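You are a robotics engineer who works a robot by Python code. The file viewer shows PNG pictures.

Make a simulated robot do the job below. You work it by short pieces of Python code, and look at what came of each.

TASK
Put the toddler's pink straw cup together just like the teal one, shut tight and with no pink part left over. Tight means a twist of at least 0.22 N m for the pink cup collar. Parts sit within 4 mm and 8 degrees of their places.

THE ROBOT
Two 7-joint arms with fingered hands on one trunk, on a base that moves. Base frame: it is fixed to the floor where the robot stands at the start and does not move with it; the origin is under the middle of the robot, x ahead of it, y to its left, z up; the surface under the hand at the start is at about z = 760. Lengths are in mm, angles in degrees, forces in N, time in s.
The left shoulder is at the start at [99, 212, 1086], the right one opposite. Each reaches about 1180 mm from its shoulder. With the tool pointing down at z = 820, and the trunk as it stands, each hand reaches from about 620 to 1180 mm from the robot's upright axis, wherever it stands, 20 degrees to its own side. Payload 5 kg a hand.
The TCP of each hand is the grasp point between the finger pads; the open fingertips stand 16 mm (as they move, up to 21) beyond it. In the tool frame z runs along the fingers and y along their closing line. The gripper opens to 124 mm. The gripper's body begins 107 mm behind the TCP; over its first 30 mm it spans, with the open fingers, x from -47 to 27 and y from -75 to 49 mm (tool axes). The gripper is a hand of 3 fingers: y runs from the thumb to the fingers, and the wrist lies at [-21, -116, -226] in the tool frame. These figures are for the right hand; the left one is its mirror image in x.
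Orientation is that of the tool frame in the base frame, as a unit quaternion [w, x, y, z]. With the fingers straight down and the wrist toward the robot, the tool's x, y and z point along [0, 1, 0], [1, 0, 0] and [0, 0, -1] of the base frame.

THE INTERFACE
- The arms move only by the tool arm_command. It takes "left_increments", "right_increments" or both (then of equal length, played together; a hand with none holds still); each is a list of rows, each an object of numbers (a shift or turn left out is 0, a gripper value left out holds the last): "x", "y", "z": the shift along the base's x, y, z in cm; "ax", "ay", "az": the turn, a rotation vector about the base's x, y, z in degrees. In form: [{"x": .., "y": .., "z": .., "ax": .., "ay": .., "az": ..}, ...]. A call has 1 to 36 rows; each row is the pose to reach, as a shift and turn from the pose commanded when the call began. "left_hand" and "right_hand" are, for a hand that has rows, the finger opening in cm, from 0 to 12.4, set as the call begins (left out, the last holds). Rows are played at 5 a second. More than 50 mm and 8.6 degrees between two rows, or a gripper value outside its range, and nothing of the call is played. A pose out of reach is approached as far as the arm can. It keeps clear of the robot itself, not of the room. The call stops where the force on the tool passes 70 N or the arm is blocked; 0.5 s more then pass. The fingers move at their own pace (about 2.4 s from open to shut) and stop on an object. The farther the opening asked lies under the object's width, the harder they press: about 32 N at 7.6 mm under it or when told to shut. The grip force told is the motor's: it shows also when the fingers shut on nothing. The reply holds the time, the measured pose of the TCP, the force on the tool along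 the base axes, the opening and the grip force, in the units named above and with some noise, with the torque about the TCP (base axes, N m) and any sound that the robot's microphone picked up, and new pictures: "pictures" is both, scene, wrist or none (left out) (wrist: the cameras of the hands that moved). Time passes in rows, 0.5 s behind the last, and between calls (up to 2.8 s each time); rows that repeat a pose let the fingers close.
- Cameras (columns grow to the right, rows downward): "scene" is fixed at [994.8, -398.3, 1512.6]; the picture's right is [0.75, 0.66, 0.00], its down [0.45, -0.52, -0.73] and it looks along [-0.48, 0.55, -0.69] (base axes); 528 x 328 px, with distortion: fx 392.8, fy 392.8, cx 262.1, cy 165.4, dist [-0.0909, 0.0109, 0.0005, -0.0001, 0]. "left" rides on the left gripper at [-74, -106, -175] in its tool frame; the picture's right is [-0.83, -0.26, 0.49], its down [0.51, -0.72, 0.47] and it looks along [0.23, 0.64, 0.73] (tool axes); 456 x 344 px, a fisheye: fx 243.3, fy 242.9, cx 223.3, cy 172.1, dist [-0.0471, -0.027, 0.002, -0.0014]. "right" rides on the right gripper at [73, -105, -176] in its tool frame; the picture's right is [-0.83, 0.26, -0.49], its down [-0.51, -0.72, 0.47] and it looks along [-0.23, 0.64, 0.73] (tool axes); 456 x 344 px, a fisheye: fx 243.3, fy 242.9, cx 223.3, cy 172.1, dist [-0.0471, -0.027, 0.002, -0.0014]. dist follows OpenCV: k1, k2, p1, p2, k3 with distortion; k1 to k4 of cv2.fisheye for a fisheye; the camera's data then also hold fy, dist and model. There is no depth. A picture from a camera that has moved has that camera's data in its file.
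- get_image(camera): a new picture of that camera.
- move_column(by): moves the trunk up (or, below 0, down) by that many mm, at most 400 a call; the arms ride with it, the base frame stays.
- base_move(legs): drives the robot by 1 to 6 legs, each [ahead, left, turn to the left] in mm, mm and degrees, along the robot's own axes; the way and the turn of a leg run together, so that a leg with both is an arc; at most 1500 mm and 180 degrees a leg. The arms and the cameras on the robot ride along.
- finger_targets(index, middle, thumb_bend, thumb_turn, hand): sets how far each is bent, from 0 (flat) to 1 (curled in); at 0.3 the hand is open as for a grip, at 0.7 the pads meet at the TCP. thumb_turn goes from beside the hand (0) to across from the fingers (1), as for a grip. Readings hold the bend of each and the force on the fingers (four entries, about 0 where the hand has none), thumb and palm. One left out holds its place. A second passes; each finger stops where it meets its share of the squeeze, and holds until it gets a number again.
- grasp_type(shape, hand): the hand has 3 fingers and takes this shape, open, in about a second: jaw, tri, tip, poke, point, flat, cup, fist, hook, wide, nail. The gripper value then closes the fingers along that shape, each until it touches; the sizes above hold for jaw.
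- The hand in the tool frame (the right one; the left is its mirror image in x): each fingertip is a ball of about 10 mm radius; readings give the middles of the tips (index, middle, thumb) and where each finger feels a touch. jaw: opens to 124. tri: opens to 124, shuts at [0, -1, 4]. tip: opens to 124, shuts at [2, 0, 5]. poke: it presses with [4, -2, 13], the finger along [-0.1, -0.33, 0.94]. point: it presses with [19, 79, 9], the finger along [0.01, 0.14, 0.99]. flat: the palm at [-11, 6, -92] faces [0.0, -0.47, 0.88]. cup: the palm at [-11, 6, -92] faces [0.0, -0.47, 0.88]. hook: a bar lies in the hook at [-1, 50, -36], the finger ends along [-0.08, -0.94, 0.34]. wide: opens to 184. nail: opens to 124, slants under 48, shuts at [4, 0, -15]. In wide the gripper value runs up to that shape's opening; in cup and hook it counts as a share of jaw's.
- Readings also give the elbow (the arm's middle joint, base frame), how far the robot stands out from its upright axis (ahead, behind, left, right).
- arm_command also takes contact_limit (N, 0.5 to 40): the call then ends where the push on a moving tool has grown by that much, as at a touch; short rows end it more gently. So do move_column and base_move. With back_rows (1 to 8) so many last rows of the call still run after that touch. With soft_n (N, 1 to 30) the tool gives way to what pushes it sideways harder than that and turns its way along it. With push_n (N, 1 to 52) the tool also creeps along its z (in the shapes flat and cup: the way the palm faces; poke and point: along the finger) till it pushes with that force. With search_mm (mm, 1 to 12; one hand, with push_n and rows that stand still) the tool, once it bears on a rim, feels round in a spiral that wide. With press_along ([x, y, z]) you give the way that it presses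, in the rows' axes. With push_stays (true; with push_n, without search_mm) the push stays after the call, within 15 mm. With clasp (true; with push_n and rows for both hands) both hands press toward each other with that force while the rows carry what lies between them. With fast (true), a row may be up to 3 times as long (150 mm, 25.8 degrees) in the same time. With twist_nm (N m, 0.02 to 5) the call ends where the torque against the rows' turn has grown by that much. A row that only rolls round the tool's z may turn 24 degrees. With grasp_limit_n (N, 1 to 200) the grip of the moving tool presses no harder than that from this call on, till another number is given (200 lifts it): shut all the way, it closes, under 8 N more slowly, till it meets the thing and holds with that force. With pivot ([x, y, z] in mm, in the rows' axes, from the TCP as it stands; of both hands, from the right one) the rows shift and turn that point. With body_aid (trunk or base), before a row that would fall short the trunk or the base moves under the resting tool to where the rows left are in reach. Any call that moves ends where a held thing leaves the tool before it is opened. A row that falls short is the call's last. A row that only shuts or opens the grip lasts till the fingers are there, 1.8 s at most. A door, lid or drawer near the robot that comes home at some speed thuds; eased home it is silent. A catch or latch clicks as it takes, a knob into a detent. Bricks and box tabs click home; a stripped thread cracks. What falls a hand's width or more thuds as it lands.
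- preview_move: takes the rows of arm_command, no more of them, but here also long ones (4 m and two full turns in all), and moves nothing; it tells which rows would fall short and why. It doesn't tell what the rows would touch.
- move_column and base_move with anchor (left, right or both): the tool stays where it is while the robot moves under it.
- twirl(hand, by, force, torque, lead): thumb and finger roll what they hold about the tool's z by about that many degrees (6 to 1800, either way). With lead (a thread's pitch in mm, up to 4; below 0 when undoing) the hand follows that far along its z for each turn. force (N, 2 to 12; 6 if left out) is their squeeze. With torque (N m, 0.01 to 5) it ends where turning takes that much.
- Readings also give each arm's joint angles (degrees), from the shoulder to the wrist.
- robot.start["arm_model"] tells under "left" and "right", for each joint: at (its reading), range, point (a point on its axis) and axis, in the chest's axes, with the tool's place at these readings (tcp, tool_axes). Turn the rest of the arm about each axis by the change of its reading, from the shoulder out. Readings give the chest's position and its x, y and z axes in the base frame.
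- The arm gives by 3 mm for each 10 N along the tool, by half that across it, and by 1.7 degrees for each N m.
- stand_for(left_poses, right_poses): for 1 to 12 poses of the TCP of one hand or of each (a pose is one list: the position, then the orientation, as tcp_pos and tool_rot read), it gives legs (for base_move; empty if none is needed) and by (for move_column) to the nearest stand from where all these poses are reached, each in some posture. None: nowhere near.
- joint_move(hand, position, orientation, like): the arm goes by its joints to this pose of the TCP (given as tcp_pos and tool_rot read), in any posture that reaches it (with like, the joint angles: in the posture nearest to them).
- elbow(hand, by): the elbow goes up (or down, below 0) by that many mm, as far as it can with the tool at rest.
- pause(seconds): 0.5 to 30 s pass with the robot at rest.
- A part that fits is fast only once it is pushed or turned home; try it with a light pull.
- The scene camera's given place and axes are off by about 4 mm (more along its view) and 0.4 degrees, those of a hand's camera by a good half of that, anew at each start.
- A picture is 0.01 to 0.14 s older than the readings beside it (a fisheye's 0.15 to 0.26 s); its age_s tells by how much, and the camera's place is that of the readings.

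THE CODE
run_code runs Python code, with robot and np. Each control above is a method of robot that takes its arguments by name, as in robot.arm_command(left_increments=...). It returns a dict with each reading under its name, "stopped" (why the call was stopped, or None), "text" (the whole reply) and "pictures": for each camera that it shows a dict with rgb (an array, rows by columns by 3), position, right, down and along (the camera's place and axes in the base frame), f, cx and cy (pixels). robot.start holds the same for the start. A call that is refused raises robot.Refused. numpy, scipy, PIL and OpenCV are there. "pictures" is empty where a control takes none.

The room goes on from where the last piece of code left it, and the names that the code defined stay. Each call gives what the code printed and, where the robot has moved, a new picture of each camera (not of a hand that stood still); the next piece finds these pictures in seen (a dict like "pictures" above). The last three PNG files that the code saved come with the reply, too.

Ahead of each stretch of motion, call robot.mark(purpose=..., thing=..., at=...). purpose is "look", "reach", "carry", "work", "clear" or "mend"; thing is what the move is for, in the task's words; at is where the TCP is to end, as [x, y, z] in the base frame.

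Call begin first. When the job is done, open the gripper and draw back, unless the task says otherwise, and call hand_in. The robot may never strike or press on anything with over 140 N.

Request:
begin()

```text
The code runs in /workdir/runs/start0.
t: 0.0
left_tcp_pos: [635.0, 331.8, 1099.1]
left_tool_rot: [0.0, 0.707, 0.707, 0.0]
left_contact_force: [0.8, 1.2, -0.5]
left_torque: [-0.03, -0.01, 0.05]
left_width: 123.5
left_grasp_force: 0.1
left_shape: jaw
left_bend: [0.3, 0.3, 0.3, 0.97]
left_finger forces: [0.0, 0.0, 0.1, 0.0, 0.0, 0.1]
left_fingertips: [[-8.3, 71.1, 4.2], [16.2, 71.4, 5.0], [0.8, -71.8, 2.0]]
left_joint angles: [99.1, 55.3, -18.9, 123.0, 68.3, -115.2, 41.7]
left_elbow: [362.5, 597.7, 986.6]
right_tcp_pos: [654.1, -231.5, 1027.3]
right_tool_rot: [0.0, 0.707, 0.707, -0.001]
right_contact_force: [-0.5, 0.3, -0.5]
right_torque: [0.03, 0.01, -0.04]
right_width: 123.9
right_grasp_force: 0.0
right_shape: jaw
right_bend: [0.3, 0.3, 0.3, 0.97]
right_finger forces: [0.0, 0.0, 0.1, 0.1, 0.1, 0.0]
right_fingertips: [[8.9, 70.8, 4.4], [-15.9, 72.6, 5.0], [-0.3, -71.7, 2.2]]
right_joint angles: [103.6, 53.5, -37.9, 127.7, -116.1, 107.1, -125.3]
right_elbow: [389.1, -583.7, 996.4]
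trunk travel left (down, up): [-275.0, 288.0]
robot x, y, heading: [2.0, -3.1, -0.2]
stands out: [749.0, 297.0, 696.0, 677.0]
chest position: [81.1, 0.2, 1098.6]
chest axes: [[0.8074, 0.0, -0.59], [0.0, 1.0, 0.0], [0.59, 0.0, 0.8074]]
at 0 s; pictures: scene, right, left
```

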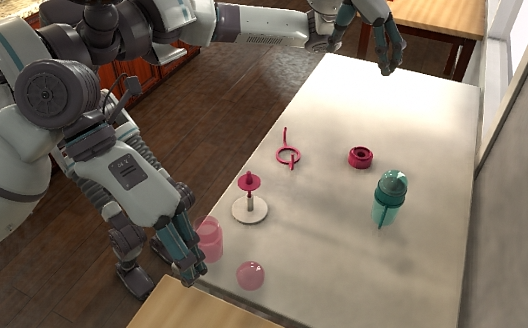

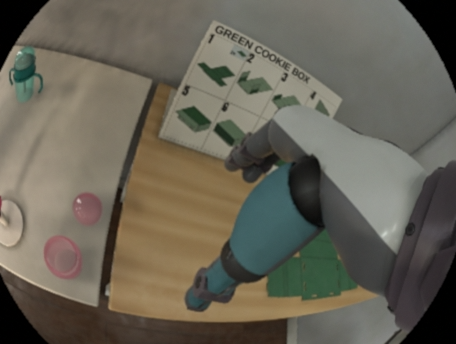

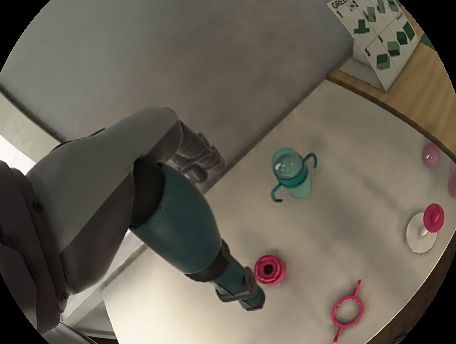

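```python
from PIL import Image
import cv2, json
S=robot.start
print(S.keys())
for k,v in S['pictures'].items():
    print(k,{a:(b if a!='rgb' else b.shape) for a,b in v.items()})
def up(rgb,box=None,s=4,name='a.png'):
    im=Image.fromarray(rgb)
    if box: im=im.crop(box)
    im=im.resize((im.width*s,im.height*s),Image.LANCZOS); im.save(name)
up(S['pictures']['scene']['rgb'],(180,110,440,310),5,'a.png')
up(S['pictures']['left']['rgb'],(230,120,456,344),5,'b.png')
up(S['pictures']['right']['rgb'],(0,30,140,300),5,'c.png')
print(S['arm_model'])
```

```text
dict_keys(['stopped', 'text', 't', 'left_tcp_pos', 'left_tool_rot', 'left_contact_force', 'left_torque', 'left_width', 'left_grasp_force', 'left_shape', 'left_bend', 'left_finger forces', 'left_fingertips', 'left_joint angles', 'left_elbow', 'right_tcp_pos', 'right_tool_rot', 'right_contact_force', 'right_torque', 'right_width', 'right_grasp_force', 'right_shape', 'right_bend', 'right_finger forces', 'right_fingertips', 'right_joint angles', 'right_elbow', 'trunk travel left (down, up)', 'robot x, y, heading', 'stands out', 'chest position', 'chest axes', 'pictures', 'arm_model'])
scene {'position': array([ 994.8, -398.3, 1512.6]), 'right': array([0.7514, 0.6598, 0.    ]), 'down': array([ 0.4535, -0.5164, -0.7264]), 'along': array([-0.4793,  0.5459, -0.6872]), 'f': 392.8, 'cx': 262.1, 'cy': 165.4, 'fy': 392.8, 'dist': array([-0.0909,  0.0109,  0.0005, -0.0001,  0.    ]), 'model': 'radial', 'age_s': 0.097, 'rgb': (328, 528, 3)}
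right {'position': array([ 547.8, -158.6, 1202.8]), 'right': array([ 0.2612, -0.8304,  0.4921]), 'down': array([-0.7208, -0.507 , -0.4727]), 'along': array([ 0.642 , -0.2312, -0.731 ]), 'f': 243.3, 'cx': 223.3, 'cy': 172.1, 'fy': 242.9, 'dist': array([-0.0471, -0.027 ,  0.002 , -0.0014]), 'model': 'fisheye', 'age_s': 0.232, 'rgb': (344, 456, 3)}
left {'position': array([ 529.1,  257.1, 1273.8]), 'right': array([-0.2617, -0.8293, -0.4937]), 'down': array([-0.7218,  0.5077, -0.4703]), 'along': array([ 0.6406,  0.2333, -0.7315]), 'f': 243.3, 'cx': 223.3, 'cy': 172.1, 'fy': 242.9, 'dist': array([-0.0471, -0.027 ,  0.002 , -0.0014]), 'model': 'fisheye', 'age_s': 0.237, 'rgb': (344, 456, 3)}
{'left': {'at': [99.12, 55.3, -18.89, 122.96, 68.33, -115.17, 41.68], 'range': [[-66.0, 170.0], [-23.0, 147.0], [-147.0, 147.0], [2.0, 144.0], [-164.0, 164.0], [-115.0, 115.0], [-172.0, 172.0]], 'point': [[20.0, 127.9, 0.0], [20.0, 211.7, 0.0], [100.7, 329.7, 13.0], [292.9, 598.4, 78.2], [282.2, 534.6, 208.9], [218.8, 353.8, 440.1], [271.5, 353.8, 424.2]], 'axis': [[0.0, -1.0, 0.0], [-0.1586, 0.0, 0.9873], [-0.562, -0.8222, -0.0903], [0.8194, -0.5386, -0.1963], [0.2111, 0.6019, -0.7702], [-0.1926, -0.7469, -0.6365], [-0.9571, 0.0, 0.2897]], 'slides': [False, False, False, False, False, False, False], 'tcp': [445.4, 332.5, 326.4], 'tool_axes': [[-0.0001, 1.0, 0.0], [0.8074, 0.0001, 0.59], [0.59, 0.0, -0.8074]]}, 'right': {'at': [103.63, 53.54, -37.86, 127.74, -116.12, 107.06, -125.26], 'range': [[-66.0, 170.0], [-23.0, 147.0], [-147.0, 147.0], [2.0, 144.0], [-164.0, 164.0], [-115.0, 115.0], [-172.0, 172.0]], 'point': [[20.0, -128.0, 0.0], [20.0, -211.7, 0.0], [102.9, -327.2, 20.1], [306.8, -583.4, 98.7], [312.6, -487.9, 208.8], [276.1, -253.5, 392.9], [328.8, -253.5, 376.9]], 'axis': [[0.0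, -1.0, 0.0], [0.2356, 0.0, -0.9718], [0.5775, -0.8043, 0.14], [-0.7617, -0.4692, 0.4468], [-0.1213, 0.7807, 0.6131], [-0.2362, 0.5772, -0.7817], [0.9572, 0.0, -0.2893]], 'slides': [False, False, False, False, False, False, False], 'tcp': [502.7, -232.2, 279.2], 'tool_axes': [[0.0, 1.0, -0.0002], [0.8071, 0.0001, 0.5904], [0.5904, -0.0001, -0.8071]]}}
at 0 s; pictures: a.png, b.png, c.png
```

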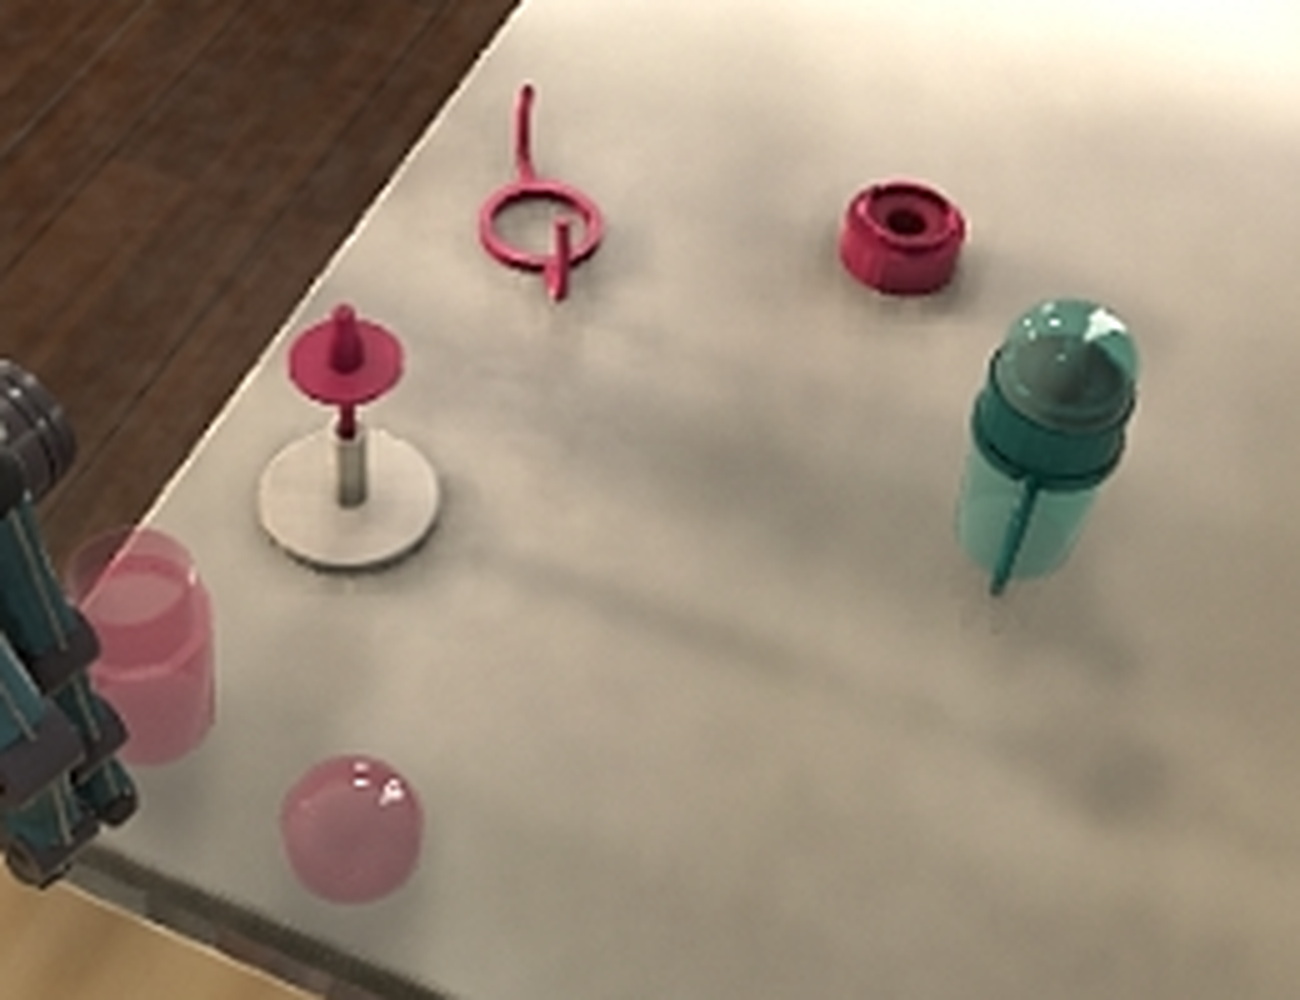

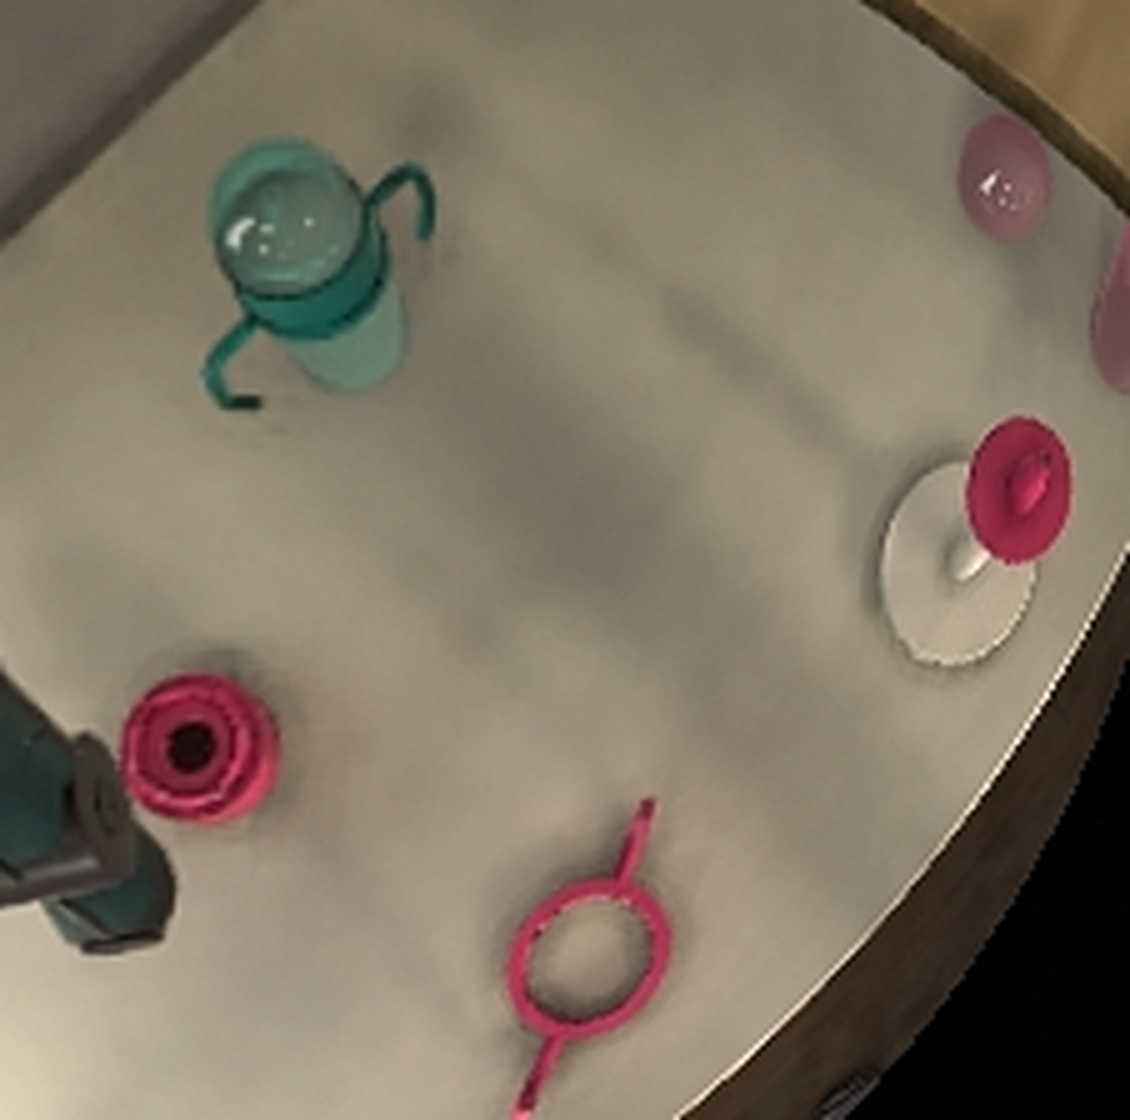

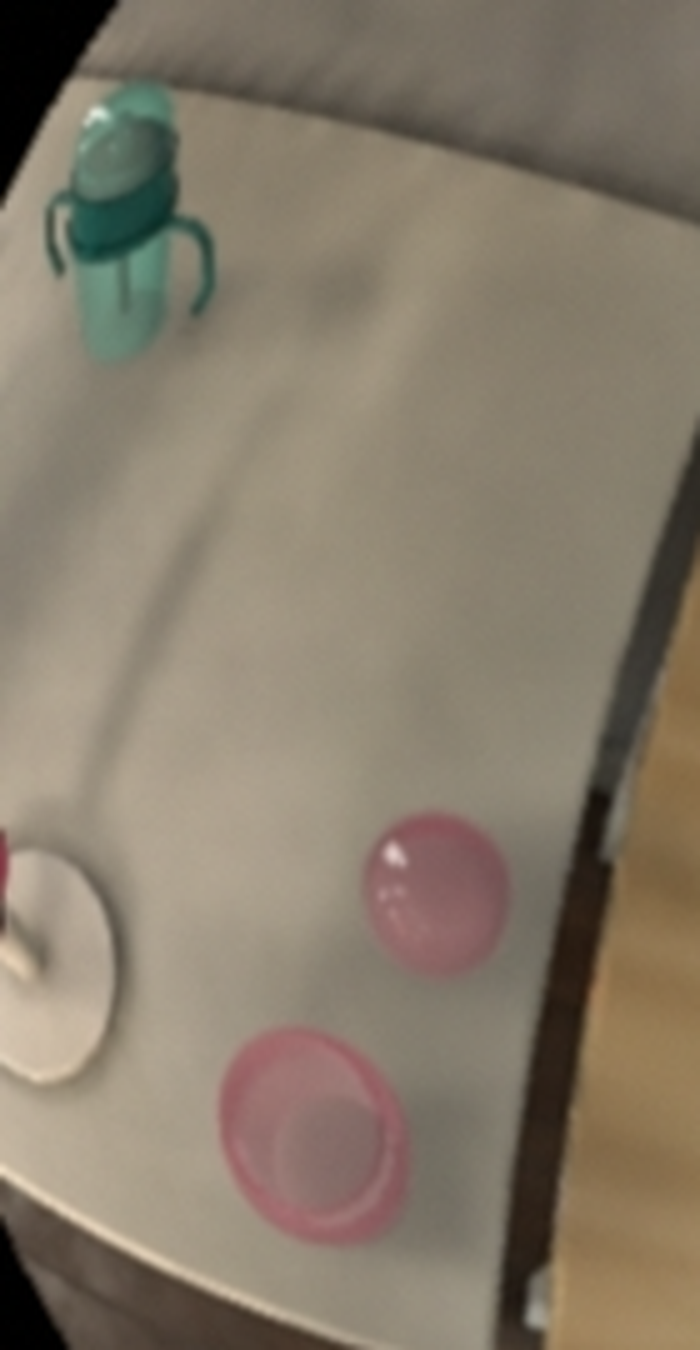

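```python
from scipy.spatial.transform import Rotation as R
from scipy.optimize import least_squares
def K(c): return np.array([[c['f'],0,c['cx']],[0,c['fy'],c['cy']],[0,0,1.]])
def Rc(c): return np.array([c['right'],c['down'],c['along']])
def proj(c,P):
    P=np.atleast_2d(np.array(P,float)); Q=(P-c['position'])@Rc(c).T
    if c['model']=='fisheye':
        r=np.hypot(Q[:,0],Q[:,1]); th=np.arctan2(r,Q[:,2]); k=c['dist']
        td=th*(1+k[0]*th**2+k[1]*th**4+k[2]*th**6+k[3]*th**8)
        s=td/np.maximum(r,1e-9)
        return np.c_[c['f']*s*Q[:,0]+c['cx'],c['fy']*s*Q[:,1]+c['cy']]
    x=Q[:,0]/Q[:,2];y=Q[:,1]/Q[:,2];k1,k2,p1,p2,k3=c['dist'];r2=x*x+y*y
    f=1+k1*r2+k2*r2**2+k3*r2**3
    xd=x*f+2*p1*x*y+p2*(r2+2*x*x);yd=y*f+p1*(r2+2*y*y)+2*p2*x*y
    return np.c_[c['f']*xd+c['cx'],c['fy']*yd+c['cy']]
def ray(c,uv):
    uv=np.array(uv,float).reshape(-1,1,2)
    if c['model']=='fisheye': n=cv2.fisheye.undistortPoints(uv,K(c),np.array(c['dist'],float))
    else: n=cv2.undistortPoints(uv,K(c),np.array(c['dist'],float))
    n=n.reshape(-1,2); d=np.c_[n,np.ones(len(n))]@Rc(c)
    return d/np.linalg.norm(d,axis=1,keepdims=True)
def onz(c,uv,z):
    d=ray(c,uv); t=(z-c['position'][2])/d[:,2]
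    return c['position']+d*t[:,None]
def tri(obs):
    A=np.zeros((3,3));b=np.zeros(3);L=[]
    for c,uv in obs:
        d=ray(c,uv)[0];M=np.eye(3)-np.outer(d,d);A+=M;b+=M@c['position'];L.append((M,c['position']))
    p=np.linalg.solve(A,b)
    return p.round(1),[round(float(np.linalg.norm(M@(p-o))),1) for M,o in L]
def getim(cam):
    r=robot.get_image(camera=cam)
    return r['pictures'][cam] if 'pictures' in r else r
def avg(cam,n=12):
    cs=[getim(cam) for _ in range(n)]
    c=dict(cs[-1]); c['rgb']=np.mean([x['rgb'].astype(float) for x in cs],0).round().astype(np.uint8)
    for k in ('position','right','down','along'): c[k]=np.mean([x[k] for x in cs],0)
    return c
r=robot.get_image(camera='scene'); print(r.keys(), r.get('text'))
C0={k:avg(k,8) for k in ('scene','left','right')}
print(robot.get_image(camera='scene').get('t'))
up(C0['scene']['rgb'],(360,160,420,240),14,'a.png')
up(C0['scene']['rgb'],(225,115,315,235),10,'b.png')
up(C0['left']['rgb'],(255,135,330,215),14,'c.png')
```

```text
dict_keys(['stopped', 'text', 'taken', 'pictures']) taken
None
at 0 s; pictures: a.png, b.png, c.png
```

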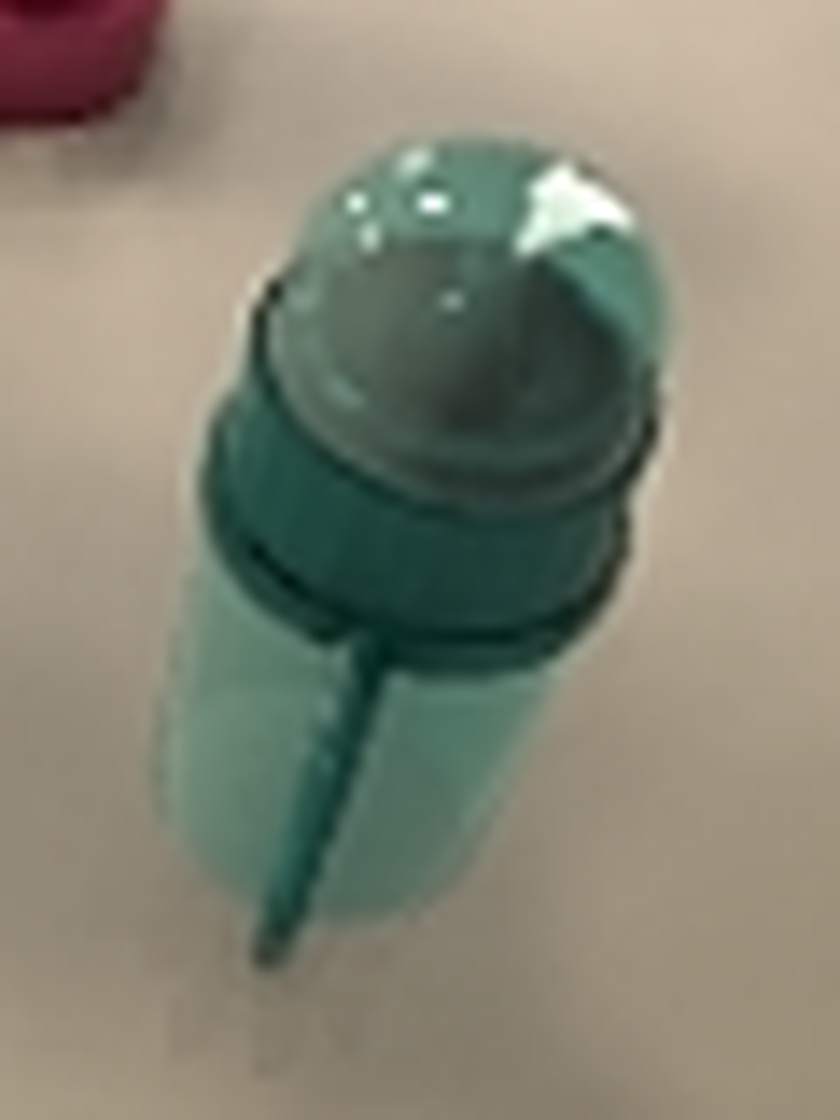

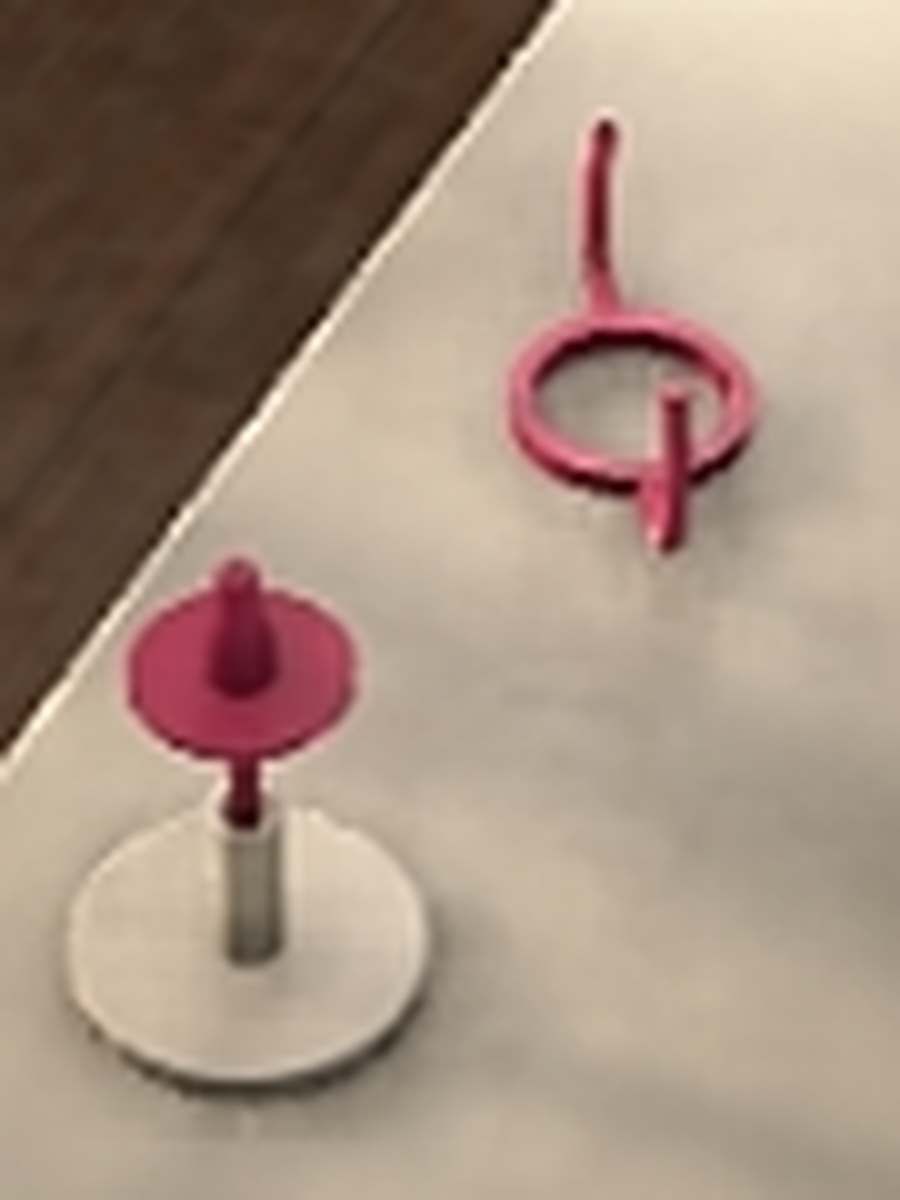

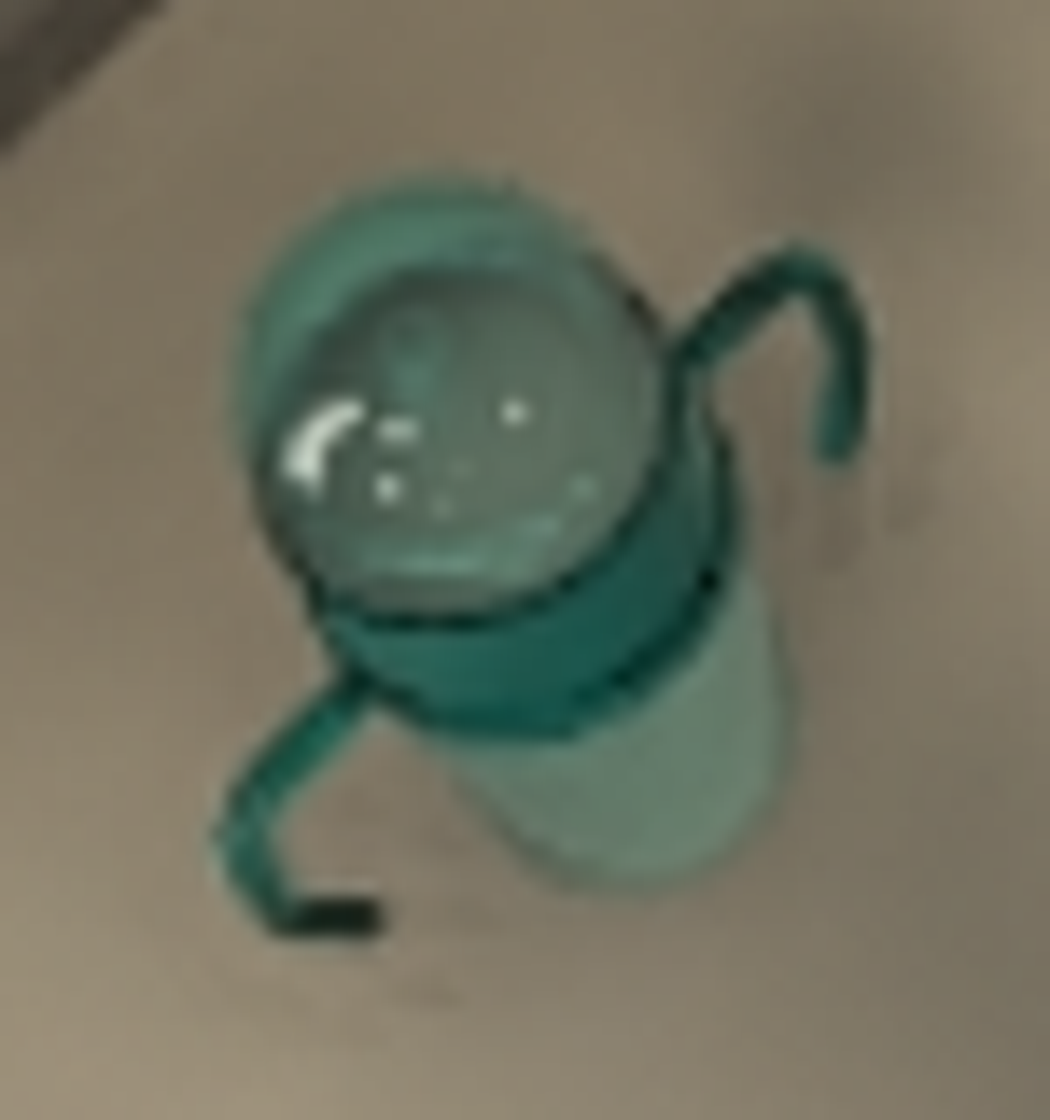

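```python
sc,lc,rc=C0['scene'],C0['left'],C0['right']
print('ring',tri([(sc,(287.7,154.3)),(lc,(347.7,311.1))]))
print('near tip',tri([(sc,(292.1,154.2)),(lc,(359.1,280.1))]))
print('disc',tri([(sc,(248.8,182)),(lc,(433.5,217.5))]))
print('stand',tri([(sc,(249.3,209)),(lc,(421.1,232.1))]))
print('collar hole',tri([(sc,(360.5,153.7)),(lc,(267.7,268.7))]))
print('cap',tri([(sc,(250,275.5)),(lc,(430.5,155)),(rc,(87,208.5))]))
print('spout tip',tri([(sc,(248.3,171.7)),(lc,(437.5,212))]))
print('teal h tip',tri([(sc,(378.7,228)),(lc,(314.1,166.9))]))
up(sc['rgb'],(185,205,275,300),11,'a.png')
up(rc['rgb'],(30,180,120,290),10,'b.png')
up(lc['rgb'],(320,270,380,344),14,'c.png')
```

```text
ring (array([497.1, 277.1, 765.7]), [1.4, 1.4])
near tip (array([544.4, 234.2, 822.6]), [0.3, 0.3])
disc (array([551.1,  58.5, 858.4]), [1.2, 1.2])
stand (array([550.4,  58.8, 760.7]), [0.4, 0.4])
collar hole (array([662.3, 394.7, 785.8]), [1.8, 1.8])
cap (array([679.9, -78.4, 767.7]), [3.1, 3.1, 4.3])
spout tip (array([550.6,  59.9, 890.1]), [0.2, 0.2])
teal h tip (array([829. , 201.3, 780.7]), [1.9, 1.9])
at 0 s; pictures: a.png, b.png, c.png
```

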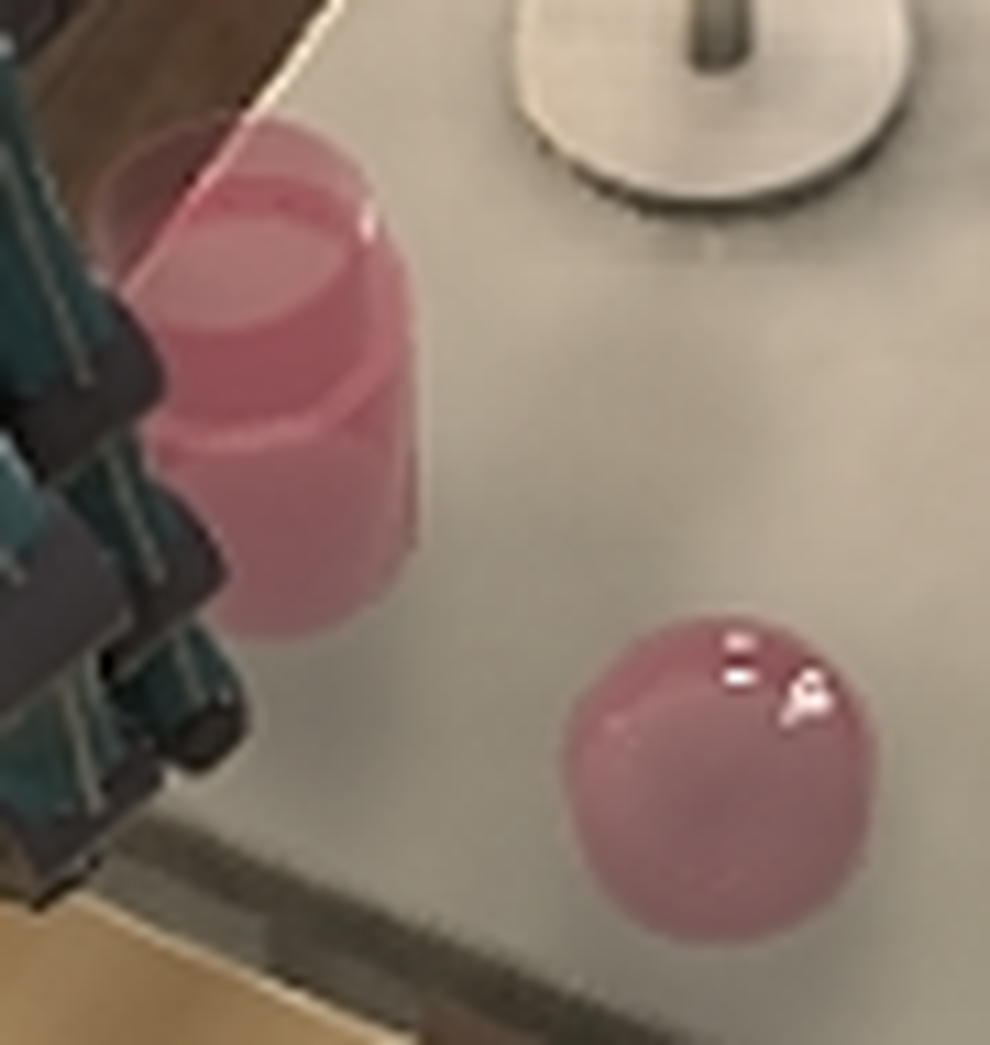

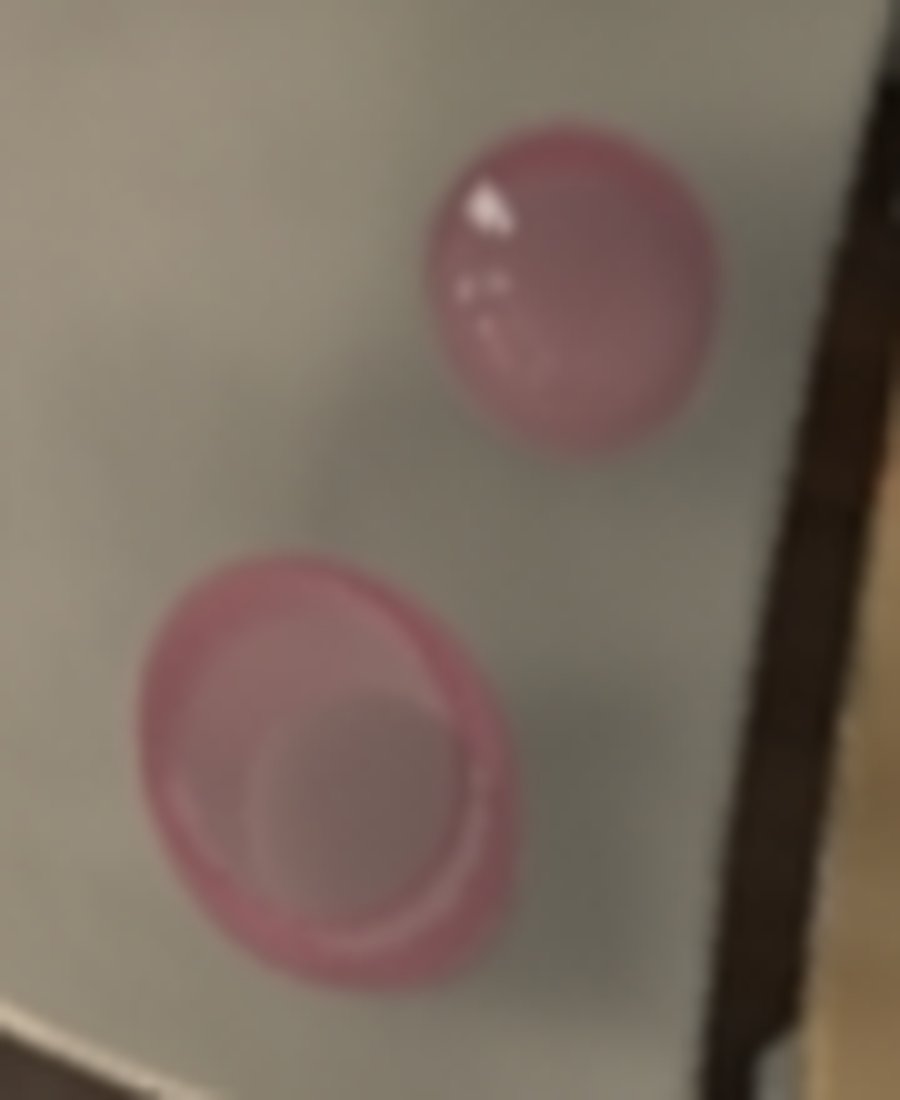

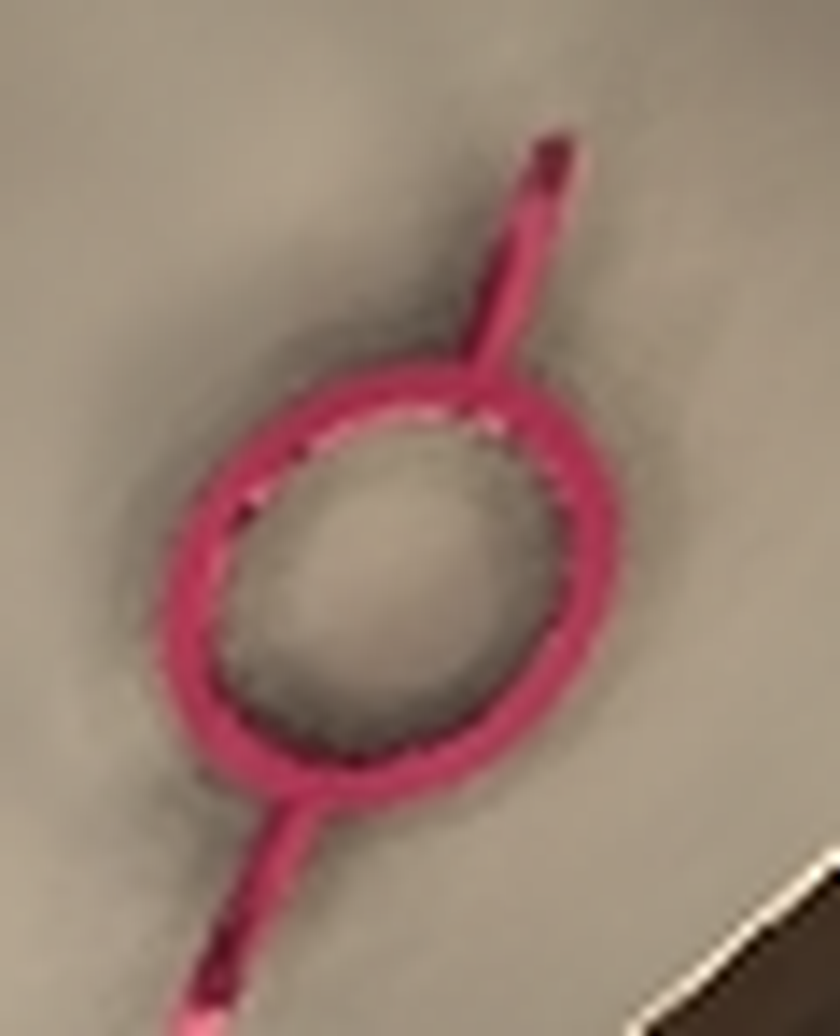

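```python
from PIL import ImageDraw
from scipy.spatial import ConvexHull
def circ(c,r,n=72,ax=None):
    t=np.linspace(0,2*np.pi,n,endpoint=False)
    P=np.c_[r*np.cos(t),r*np.sin(t),0*t]
    if ax is not None:
        ax=np.array(ax,float);ax/=np.linalg.norm(ax)
        e1=np.cross(ax,[0.3,1,0.1]);e1/=np.linalg.norm(e1);e2=np.cross(ax,e1)
        P=P@np.array([e1,e2,ax])
    return P+np.array(c,float)
def ov(c,box,s,curves=(),pts=(),name='a.png',gain=1.0,grid=False):
    im=Image.fromarray(np.clip(c['rgb']*gain,0,255).astype(np.uint8)).crop(box); im=im.resize((im.width*s,im.height*s),Image.BICUBIC)
    d=ImageDraw.Draw(im); cols=['yellow','cyan','lime','white','orange','blue']
    f=lambda uv:[((u+0.5-box[0])*s,(v+0.5-box[1])*s) for u,v in uv]
    for i,P in enumerate(curves):
        for q in f(proj(c,P)): d.ellipse([q[0]-1,q[1]-1,q[0]+1,q[1]+1],fill=cols[i%6])
    for q in f(pts): d.ellipse([q[0]-1.5,q[1]-1.5,q[0]+1.5,q[1]+1.5],fill='blue')
    if name: im.save(name)
    return im
def side(ims,name):
    W=sum(i.width for i in ims);H=max(i.height for i in ims);o=Image.new('RGB',(W,H));x=0
    for i in ims:o.paste(i,(x,0));x+=i.width
    o.save(name)
def around(c,P,h):
    u,v=proj(c,P)[0]; return (int(u-h),int(v-h),int(u+h),int(v+h))
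def pink(rgb):
    a=rgb.astype(float); return (a[...,0]-a[...,1])/(a[...,0]+a[...,1]+10)
def contours(c,box,th,fn=pink,s=8):
    m=fn(c['rgb'])[box[1]:box[3],box[0]:box[2]].astype(np.float32)
    M=cv2.resize(m,None,fx=s,fy=s,interpolation=cv2.INTER_CUBIC)
    cs,_=cv2.findContours((M>th).astype(np.uint8),cv2.RETR_LIST,cv2.CHAIN_APPROX_NONE)
    cs=sorted(cs,key=len,reverse=True)
    return [(k[::4,0,:]+0.5)/s-0.5+np.array(box[:2]) for k in cs if len(k)>20]
def hulld(uv,pts):
    h=ConvexHull(uv); return (pts@h.equations[:,:2].T+h.equations[:,2]).max(1)
def P_(X,Y,x0,y0,s): return (x0+(X+.5)/s-.5,y0+(Y+.5)/s-.5)
# bottle: top rim from scene
rim=[P_(*p,185,205,11) for p in [(95,215),(130,160),(190,125),(250,113),(310,125),(360,165),(372,215),(340,275),(280,312),(210,328)]]
botm=[P_(*p,185,205,11) for p in [(418,545),(385,595),(330,630),(270,642),(220,632)]]
sh=[P_(*p,185,205,11) for p in [(405,270),(415,330),(400,375),(350,422),(290,445),(220,453),(165,445)]]
def fitc(obs,x0,fixz=None):
    def res(x):
        z=x[3] if fixz is None else fixz
        out=[]
        for c,uv in obs:
            P=onz(c,uv,z); out+=list(np.hypot(P[:,0]-x[0],P[:,1]-x[1])-x[2])
        return out
    r=least_squares(res,x0); return r.x.round(1),np.std(r.fun).round(2)
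for z in (840,850,860,870): print(z,fitc([(sc,rim)],[560,-80,30],z))
print(fitc([(sc,botm)],[560,-80,30],758))
for z in (820,830,840): print(z,fitc([(sc,sh)],[560,-80,30],z))
kb=contours(rc,(35,228,90,285),0.12)[0]
ks=contours(sc,(230,255,270,295),0.13)[0]
side([ov(rc,(35,228,90,285),10,pts=kb,name=None),ov(sc,(230,255,270,295),10,pts=ks,name=None)],'a.png')
```

```text
840 (array([556.4, -83.1,  26.5]), np.float64(0.59))
850 (array([562.9, -87.7,  26.1]), np.float64(0.58))
860 (array([569.4, -92.4,  25.7]), np.float64(0.57))
870 (array([575.9, -97.1,  25.3]), np.float64(0.56))
(array([568.9, -92.2,  29. ]), np.float64(0.15))
820 (array([564.8, -88.8,  32.4]), np.float64(0.55))
830 (array([571. , -93.3,  32. ]), np.float64(0.54))
840 (array([577.2, -97.7,  31.5]), np.float64(0.53))
at 0 s; pictures: a.png
```

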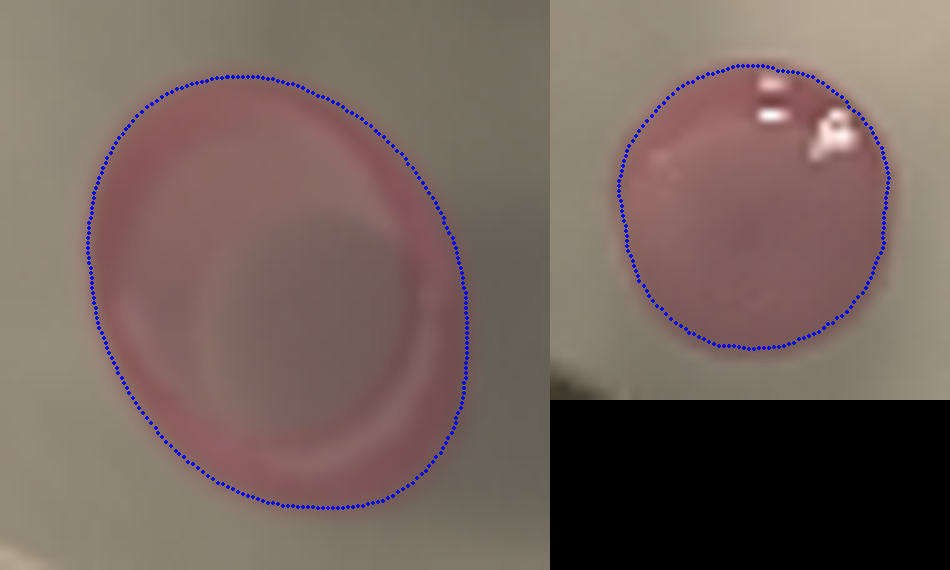

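```python
def bottle(x,y,z0=758): return [circ([x,y,z0],30),circ([x,y,z0+68],32),circ([x,y,z0+76],25.5),circ([x,y,z0+102],25.5)]
B=bottle(569,-92)
side([ov(rc,(35,228,90,285),9,B,name=None),ov(sc,(185,210,235,270),9,B,name=None),ov(lc,(425,155,456,212),9,B,name=None)],'a.png')
# ring
ro=contours(lc,(325,270,375,344),0.28)
print([len(k) for k in ro])
outer=[P_(*p,320,270,14) for p in [(420,358),(330,380),(240,445),(180,530),(157,620),(175,720),(230,780),(380,810),(470,775),(560,700),(610,610),(622,520),(590,435),(540,385)]]
inner=[P_(*p,320,270,14) for p in [(420,408),(330,435),(260,490),(215,570),(208,650),(250,730),(340,762),(430,750),(520,690),(565,600),(570,500),(520,435)]]
print(fitc([(lc,outer)],[497,277,30],764),fitc([(lc,inner)],[497,277,30],764))
so=[P_(*p,225,115,10) for p in [(507,395),(530,345),(575,317),(650,313),(710,335),(748,375),(755,410)]]
print(fitc([(sc,so)],[497,277,30],764))
disc=[P_(*p,225,115,10) for p in [(128,675),(150,622),(195,595),(285,593),(335,620),(358,668),(335,725),(290,752),(240,760),(185,750),(145,720)]]
print('disc',fitc([(sc,disc)],[551,58,30],858))
st=[P_(*p,225,115,10) for p in [(66,940),(100,860),(170,815),(330,820),(400,865),(430,940),(400,1020),(330,1068),(250,1082),(160,1065),(95,1015)]]
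print('stand',fitc([(sc,st)],[551,58,30],762))
up(sc['rgb'],(340,138,382,176),14,'b1.png');up(lc['rgb'],(248,248,292,290),14,'b2.png')
side([Image.open('b1.png'),Image.open('b2.png')],'b.png')
up(rc['rgb'],(3,40,50,108),16,'c.png')
```

```text
[299, 143]
(array([495. , 277.2,  35.9]), np.float64(0.22)) (array([494.9, 277. ,  28.3]), np.float64(0.31))
(array([495.6, 281. ,  35.5]), np.float64(0.47))
disc (array([551.5,  59.9,  27.5]), np.float64(0.46))
stand (array([550.3,  59.8,  45.4]), np.float64(0.63))
at 0 s; pictures: b2.png, b.png, c.png
```

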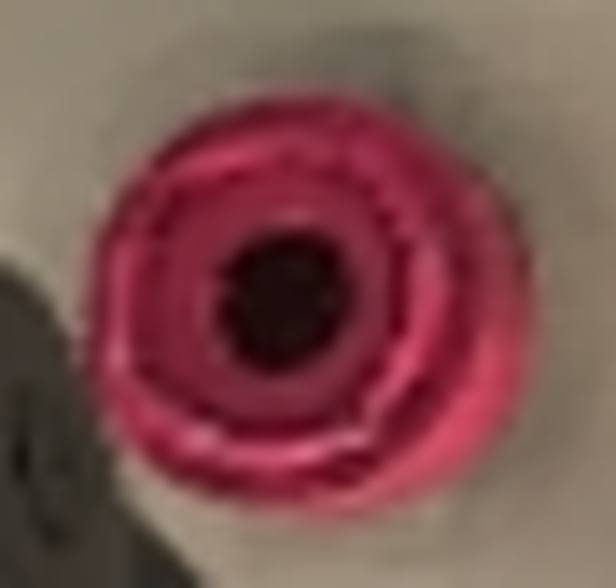

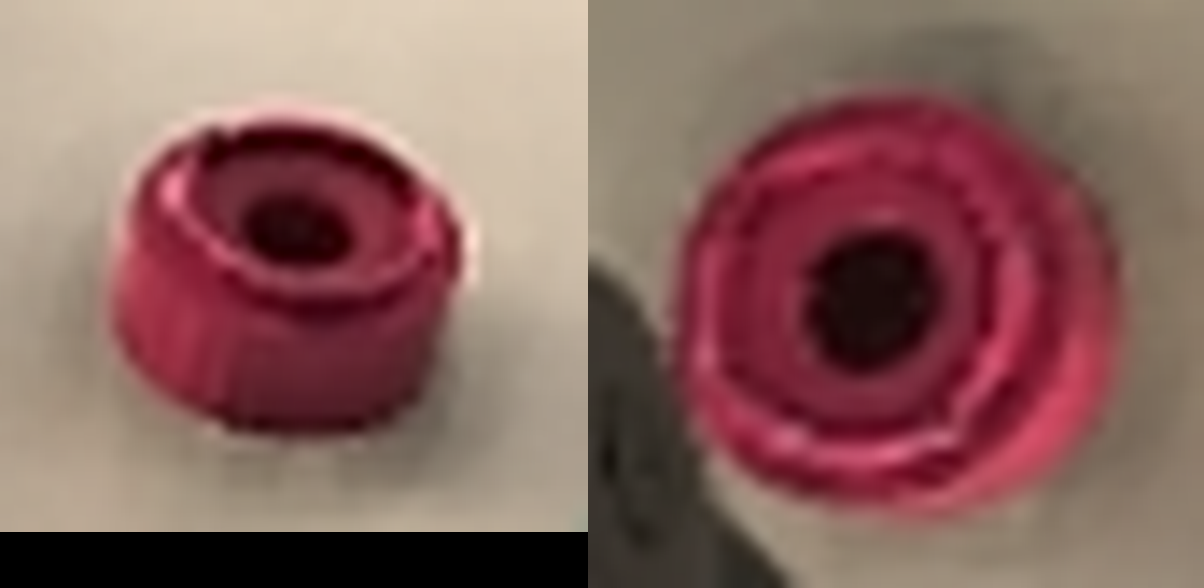

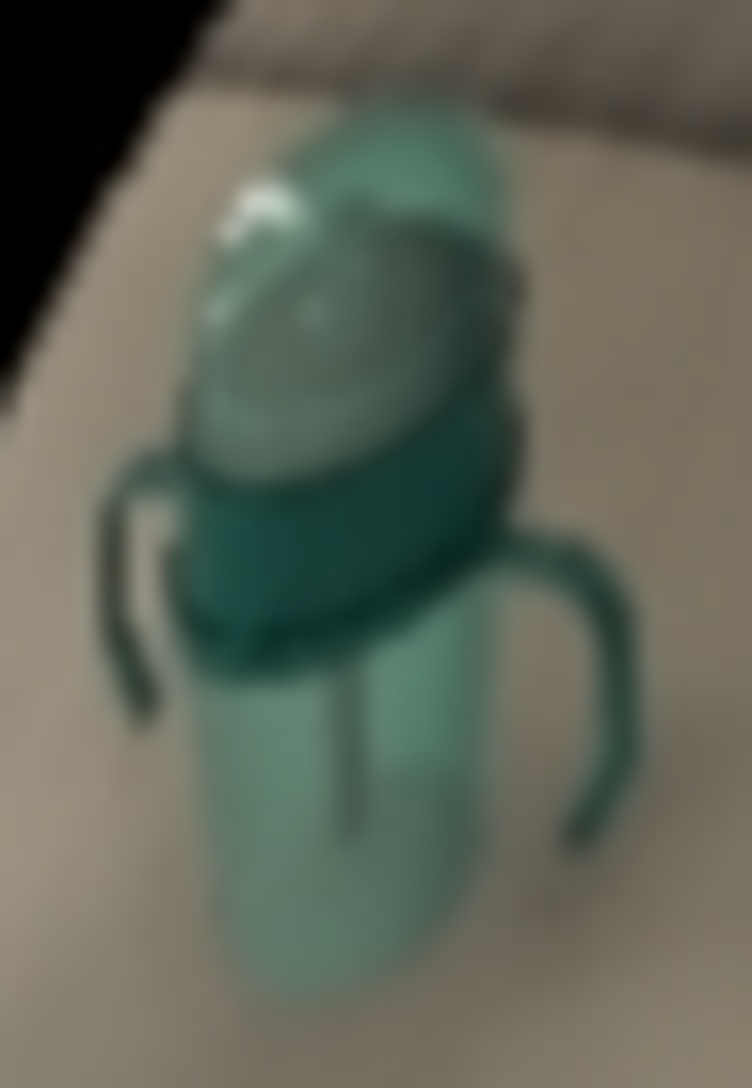

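View /workdir/runs/start0/a.png

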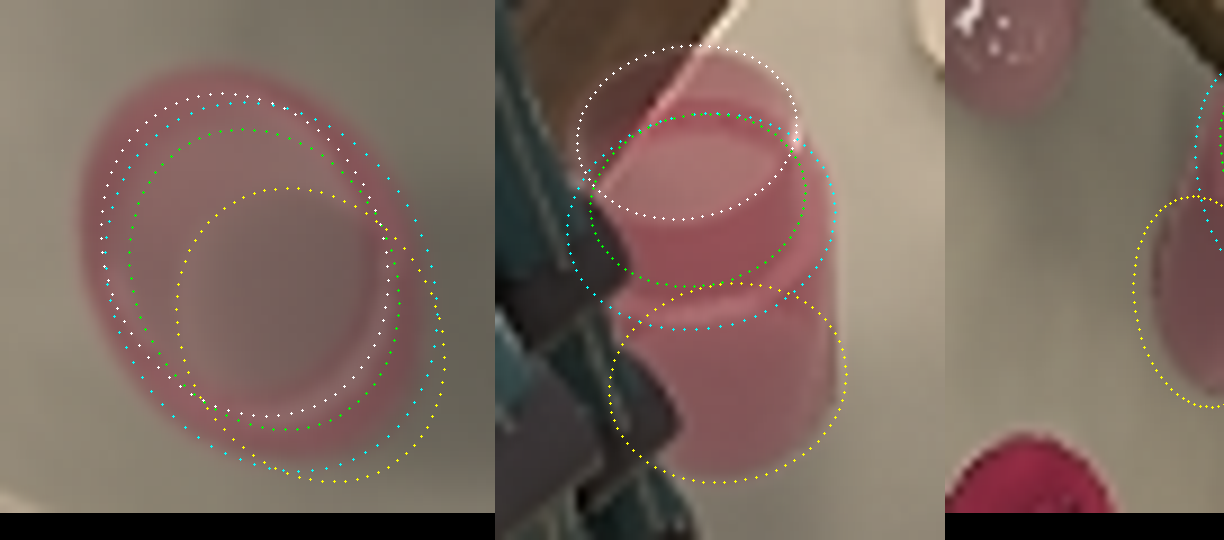

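```python
for nm,uv in [('front edge',[(284.1,109.5),(206.5,214.5),(324,54),(250,156)]),('right edge',[(200,280),(268,309)]),('wood',[(165,274),(240,308),(128,327)]),('far',[(479,87),(470,200),(460,320)])]:
    print(nm,onz(sc,uv,758).round(0).tolist())
print('rc corners',onz(rc,[(98,306),(0,264),(152,80),(16,45),(109,310),(159,85),(290,317)],758).round(0).tolist())
def T_(r,h):
    q=r[h+'_tool_rot'];return np.array(r[h+'_tcp_pos']),R.from_quat([q[1],q[2],q[3],q[0]]).as_matrix()
p,M=T_(S,'right')
pts=[p+M@np.array(v) for v in S['right_fingertips']+[[0,0,0],[-21,-116,-226],[73,-105,-176],[-11,6,-92]]]
ov(sc,(0,0,264,328),4,pts=proj(sc,pts),name='a.png',gain=1.5)
up(sc['rgb'],(200,0,440,100),5,'b.png')
```

```text
front edge [[346.0, 451.0, 758.0], [482.0, -23.0, 758.0], [224.0, 860.0, 758.0], [417.0, 208.0, 758.0]]
right edge [[605.0, -157.0, 758.0], [758.0, -110.0, 758.0]]
wood [[537.0, -198.0, 758.0], [714.0, -146.0, 758.0], [576.0, -325.0, 758.0]]
far [[792.0, 1047.0, 758.0], [965.0, 462.0, 758.0], [1071.0, 123.0, 758.0]]
rc corners [[528.0, -170.0, 758.0], [465.0, 42.0, 758.0], [1099.0, 1.0, 758.0], [941.0, 553.0, 758.0], [531.0, -190.0, 758.0], [1096.0, -27.0, 758.0], [648.0, -587.0, 758.0]]
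at 0 s; pictures: a.png, b.png
```

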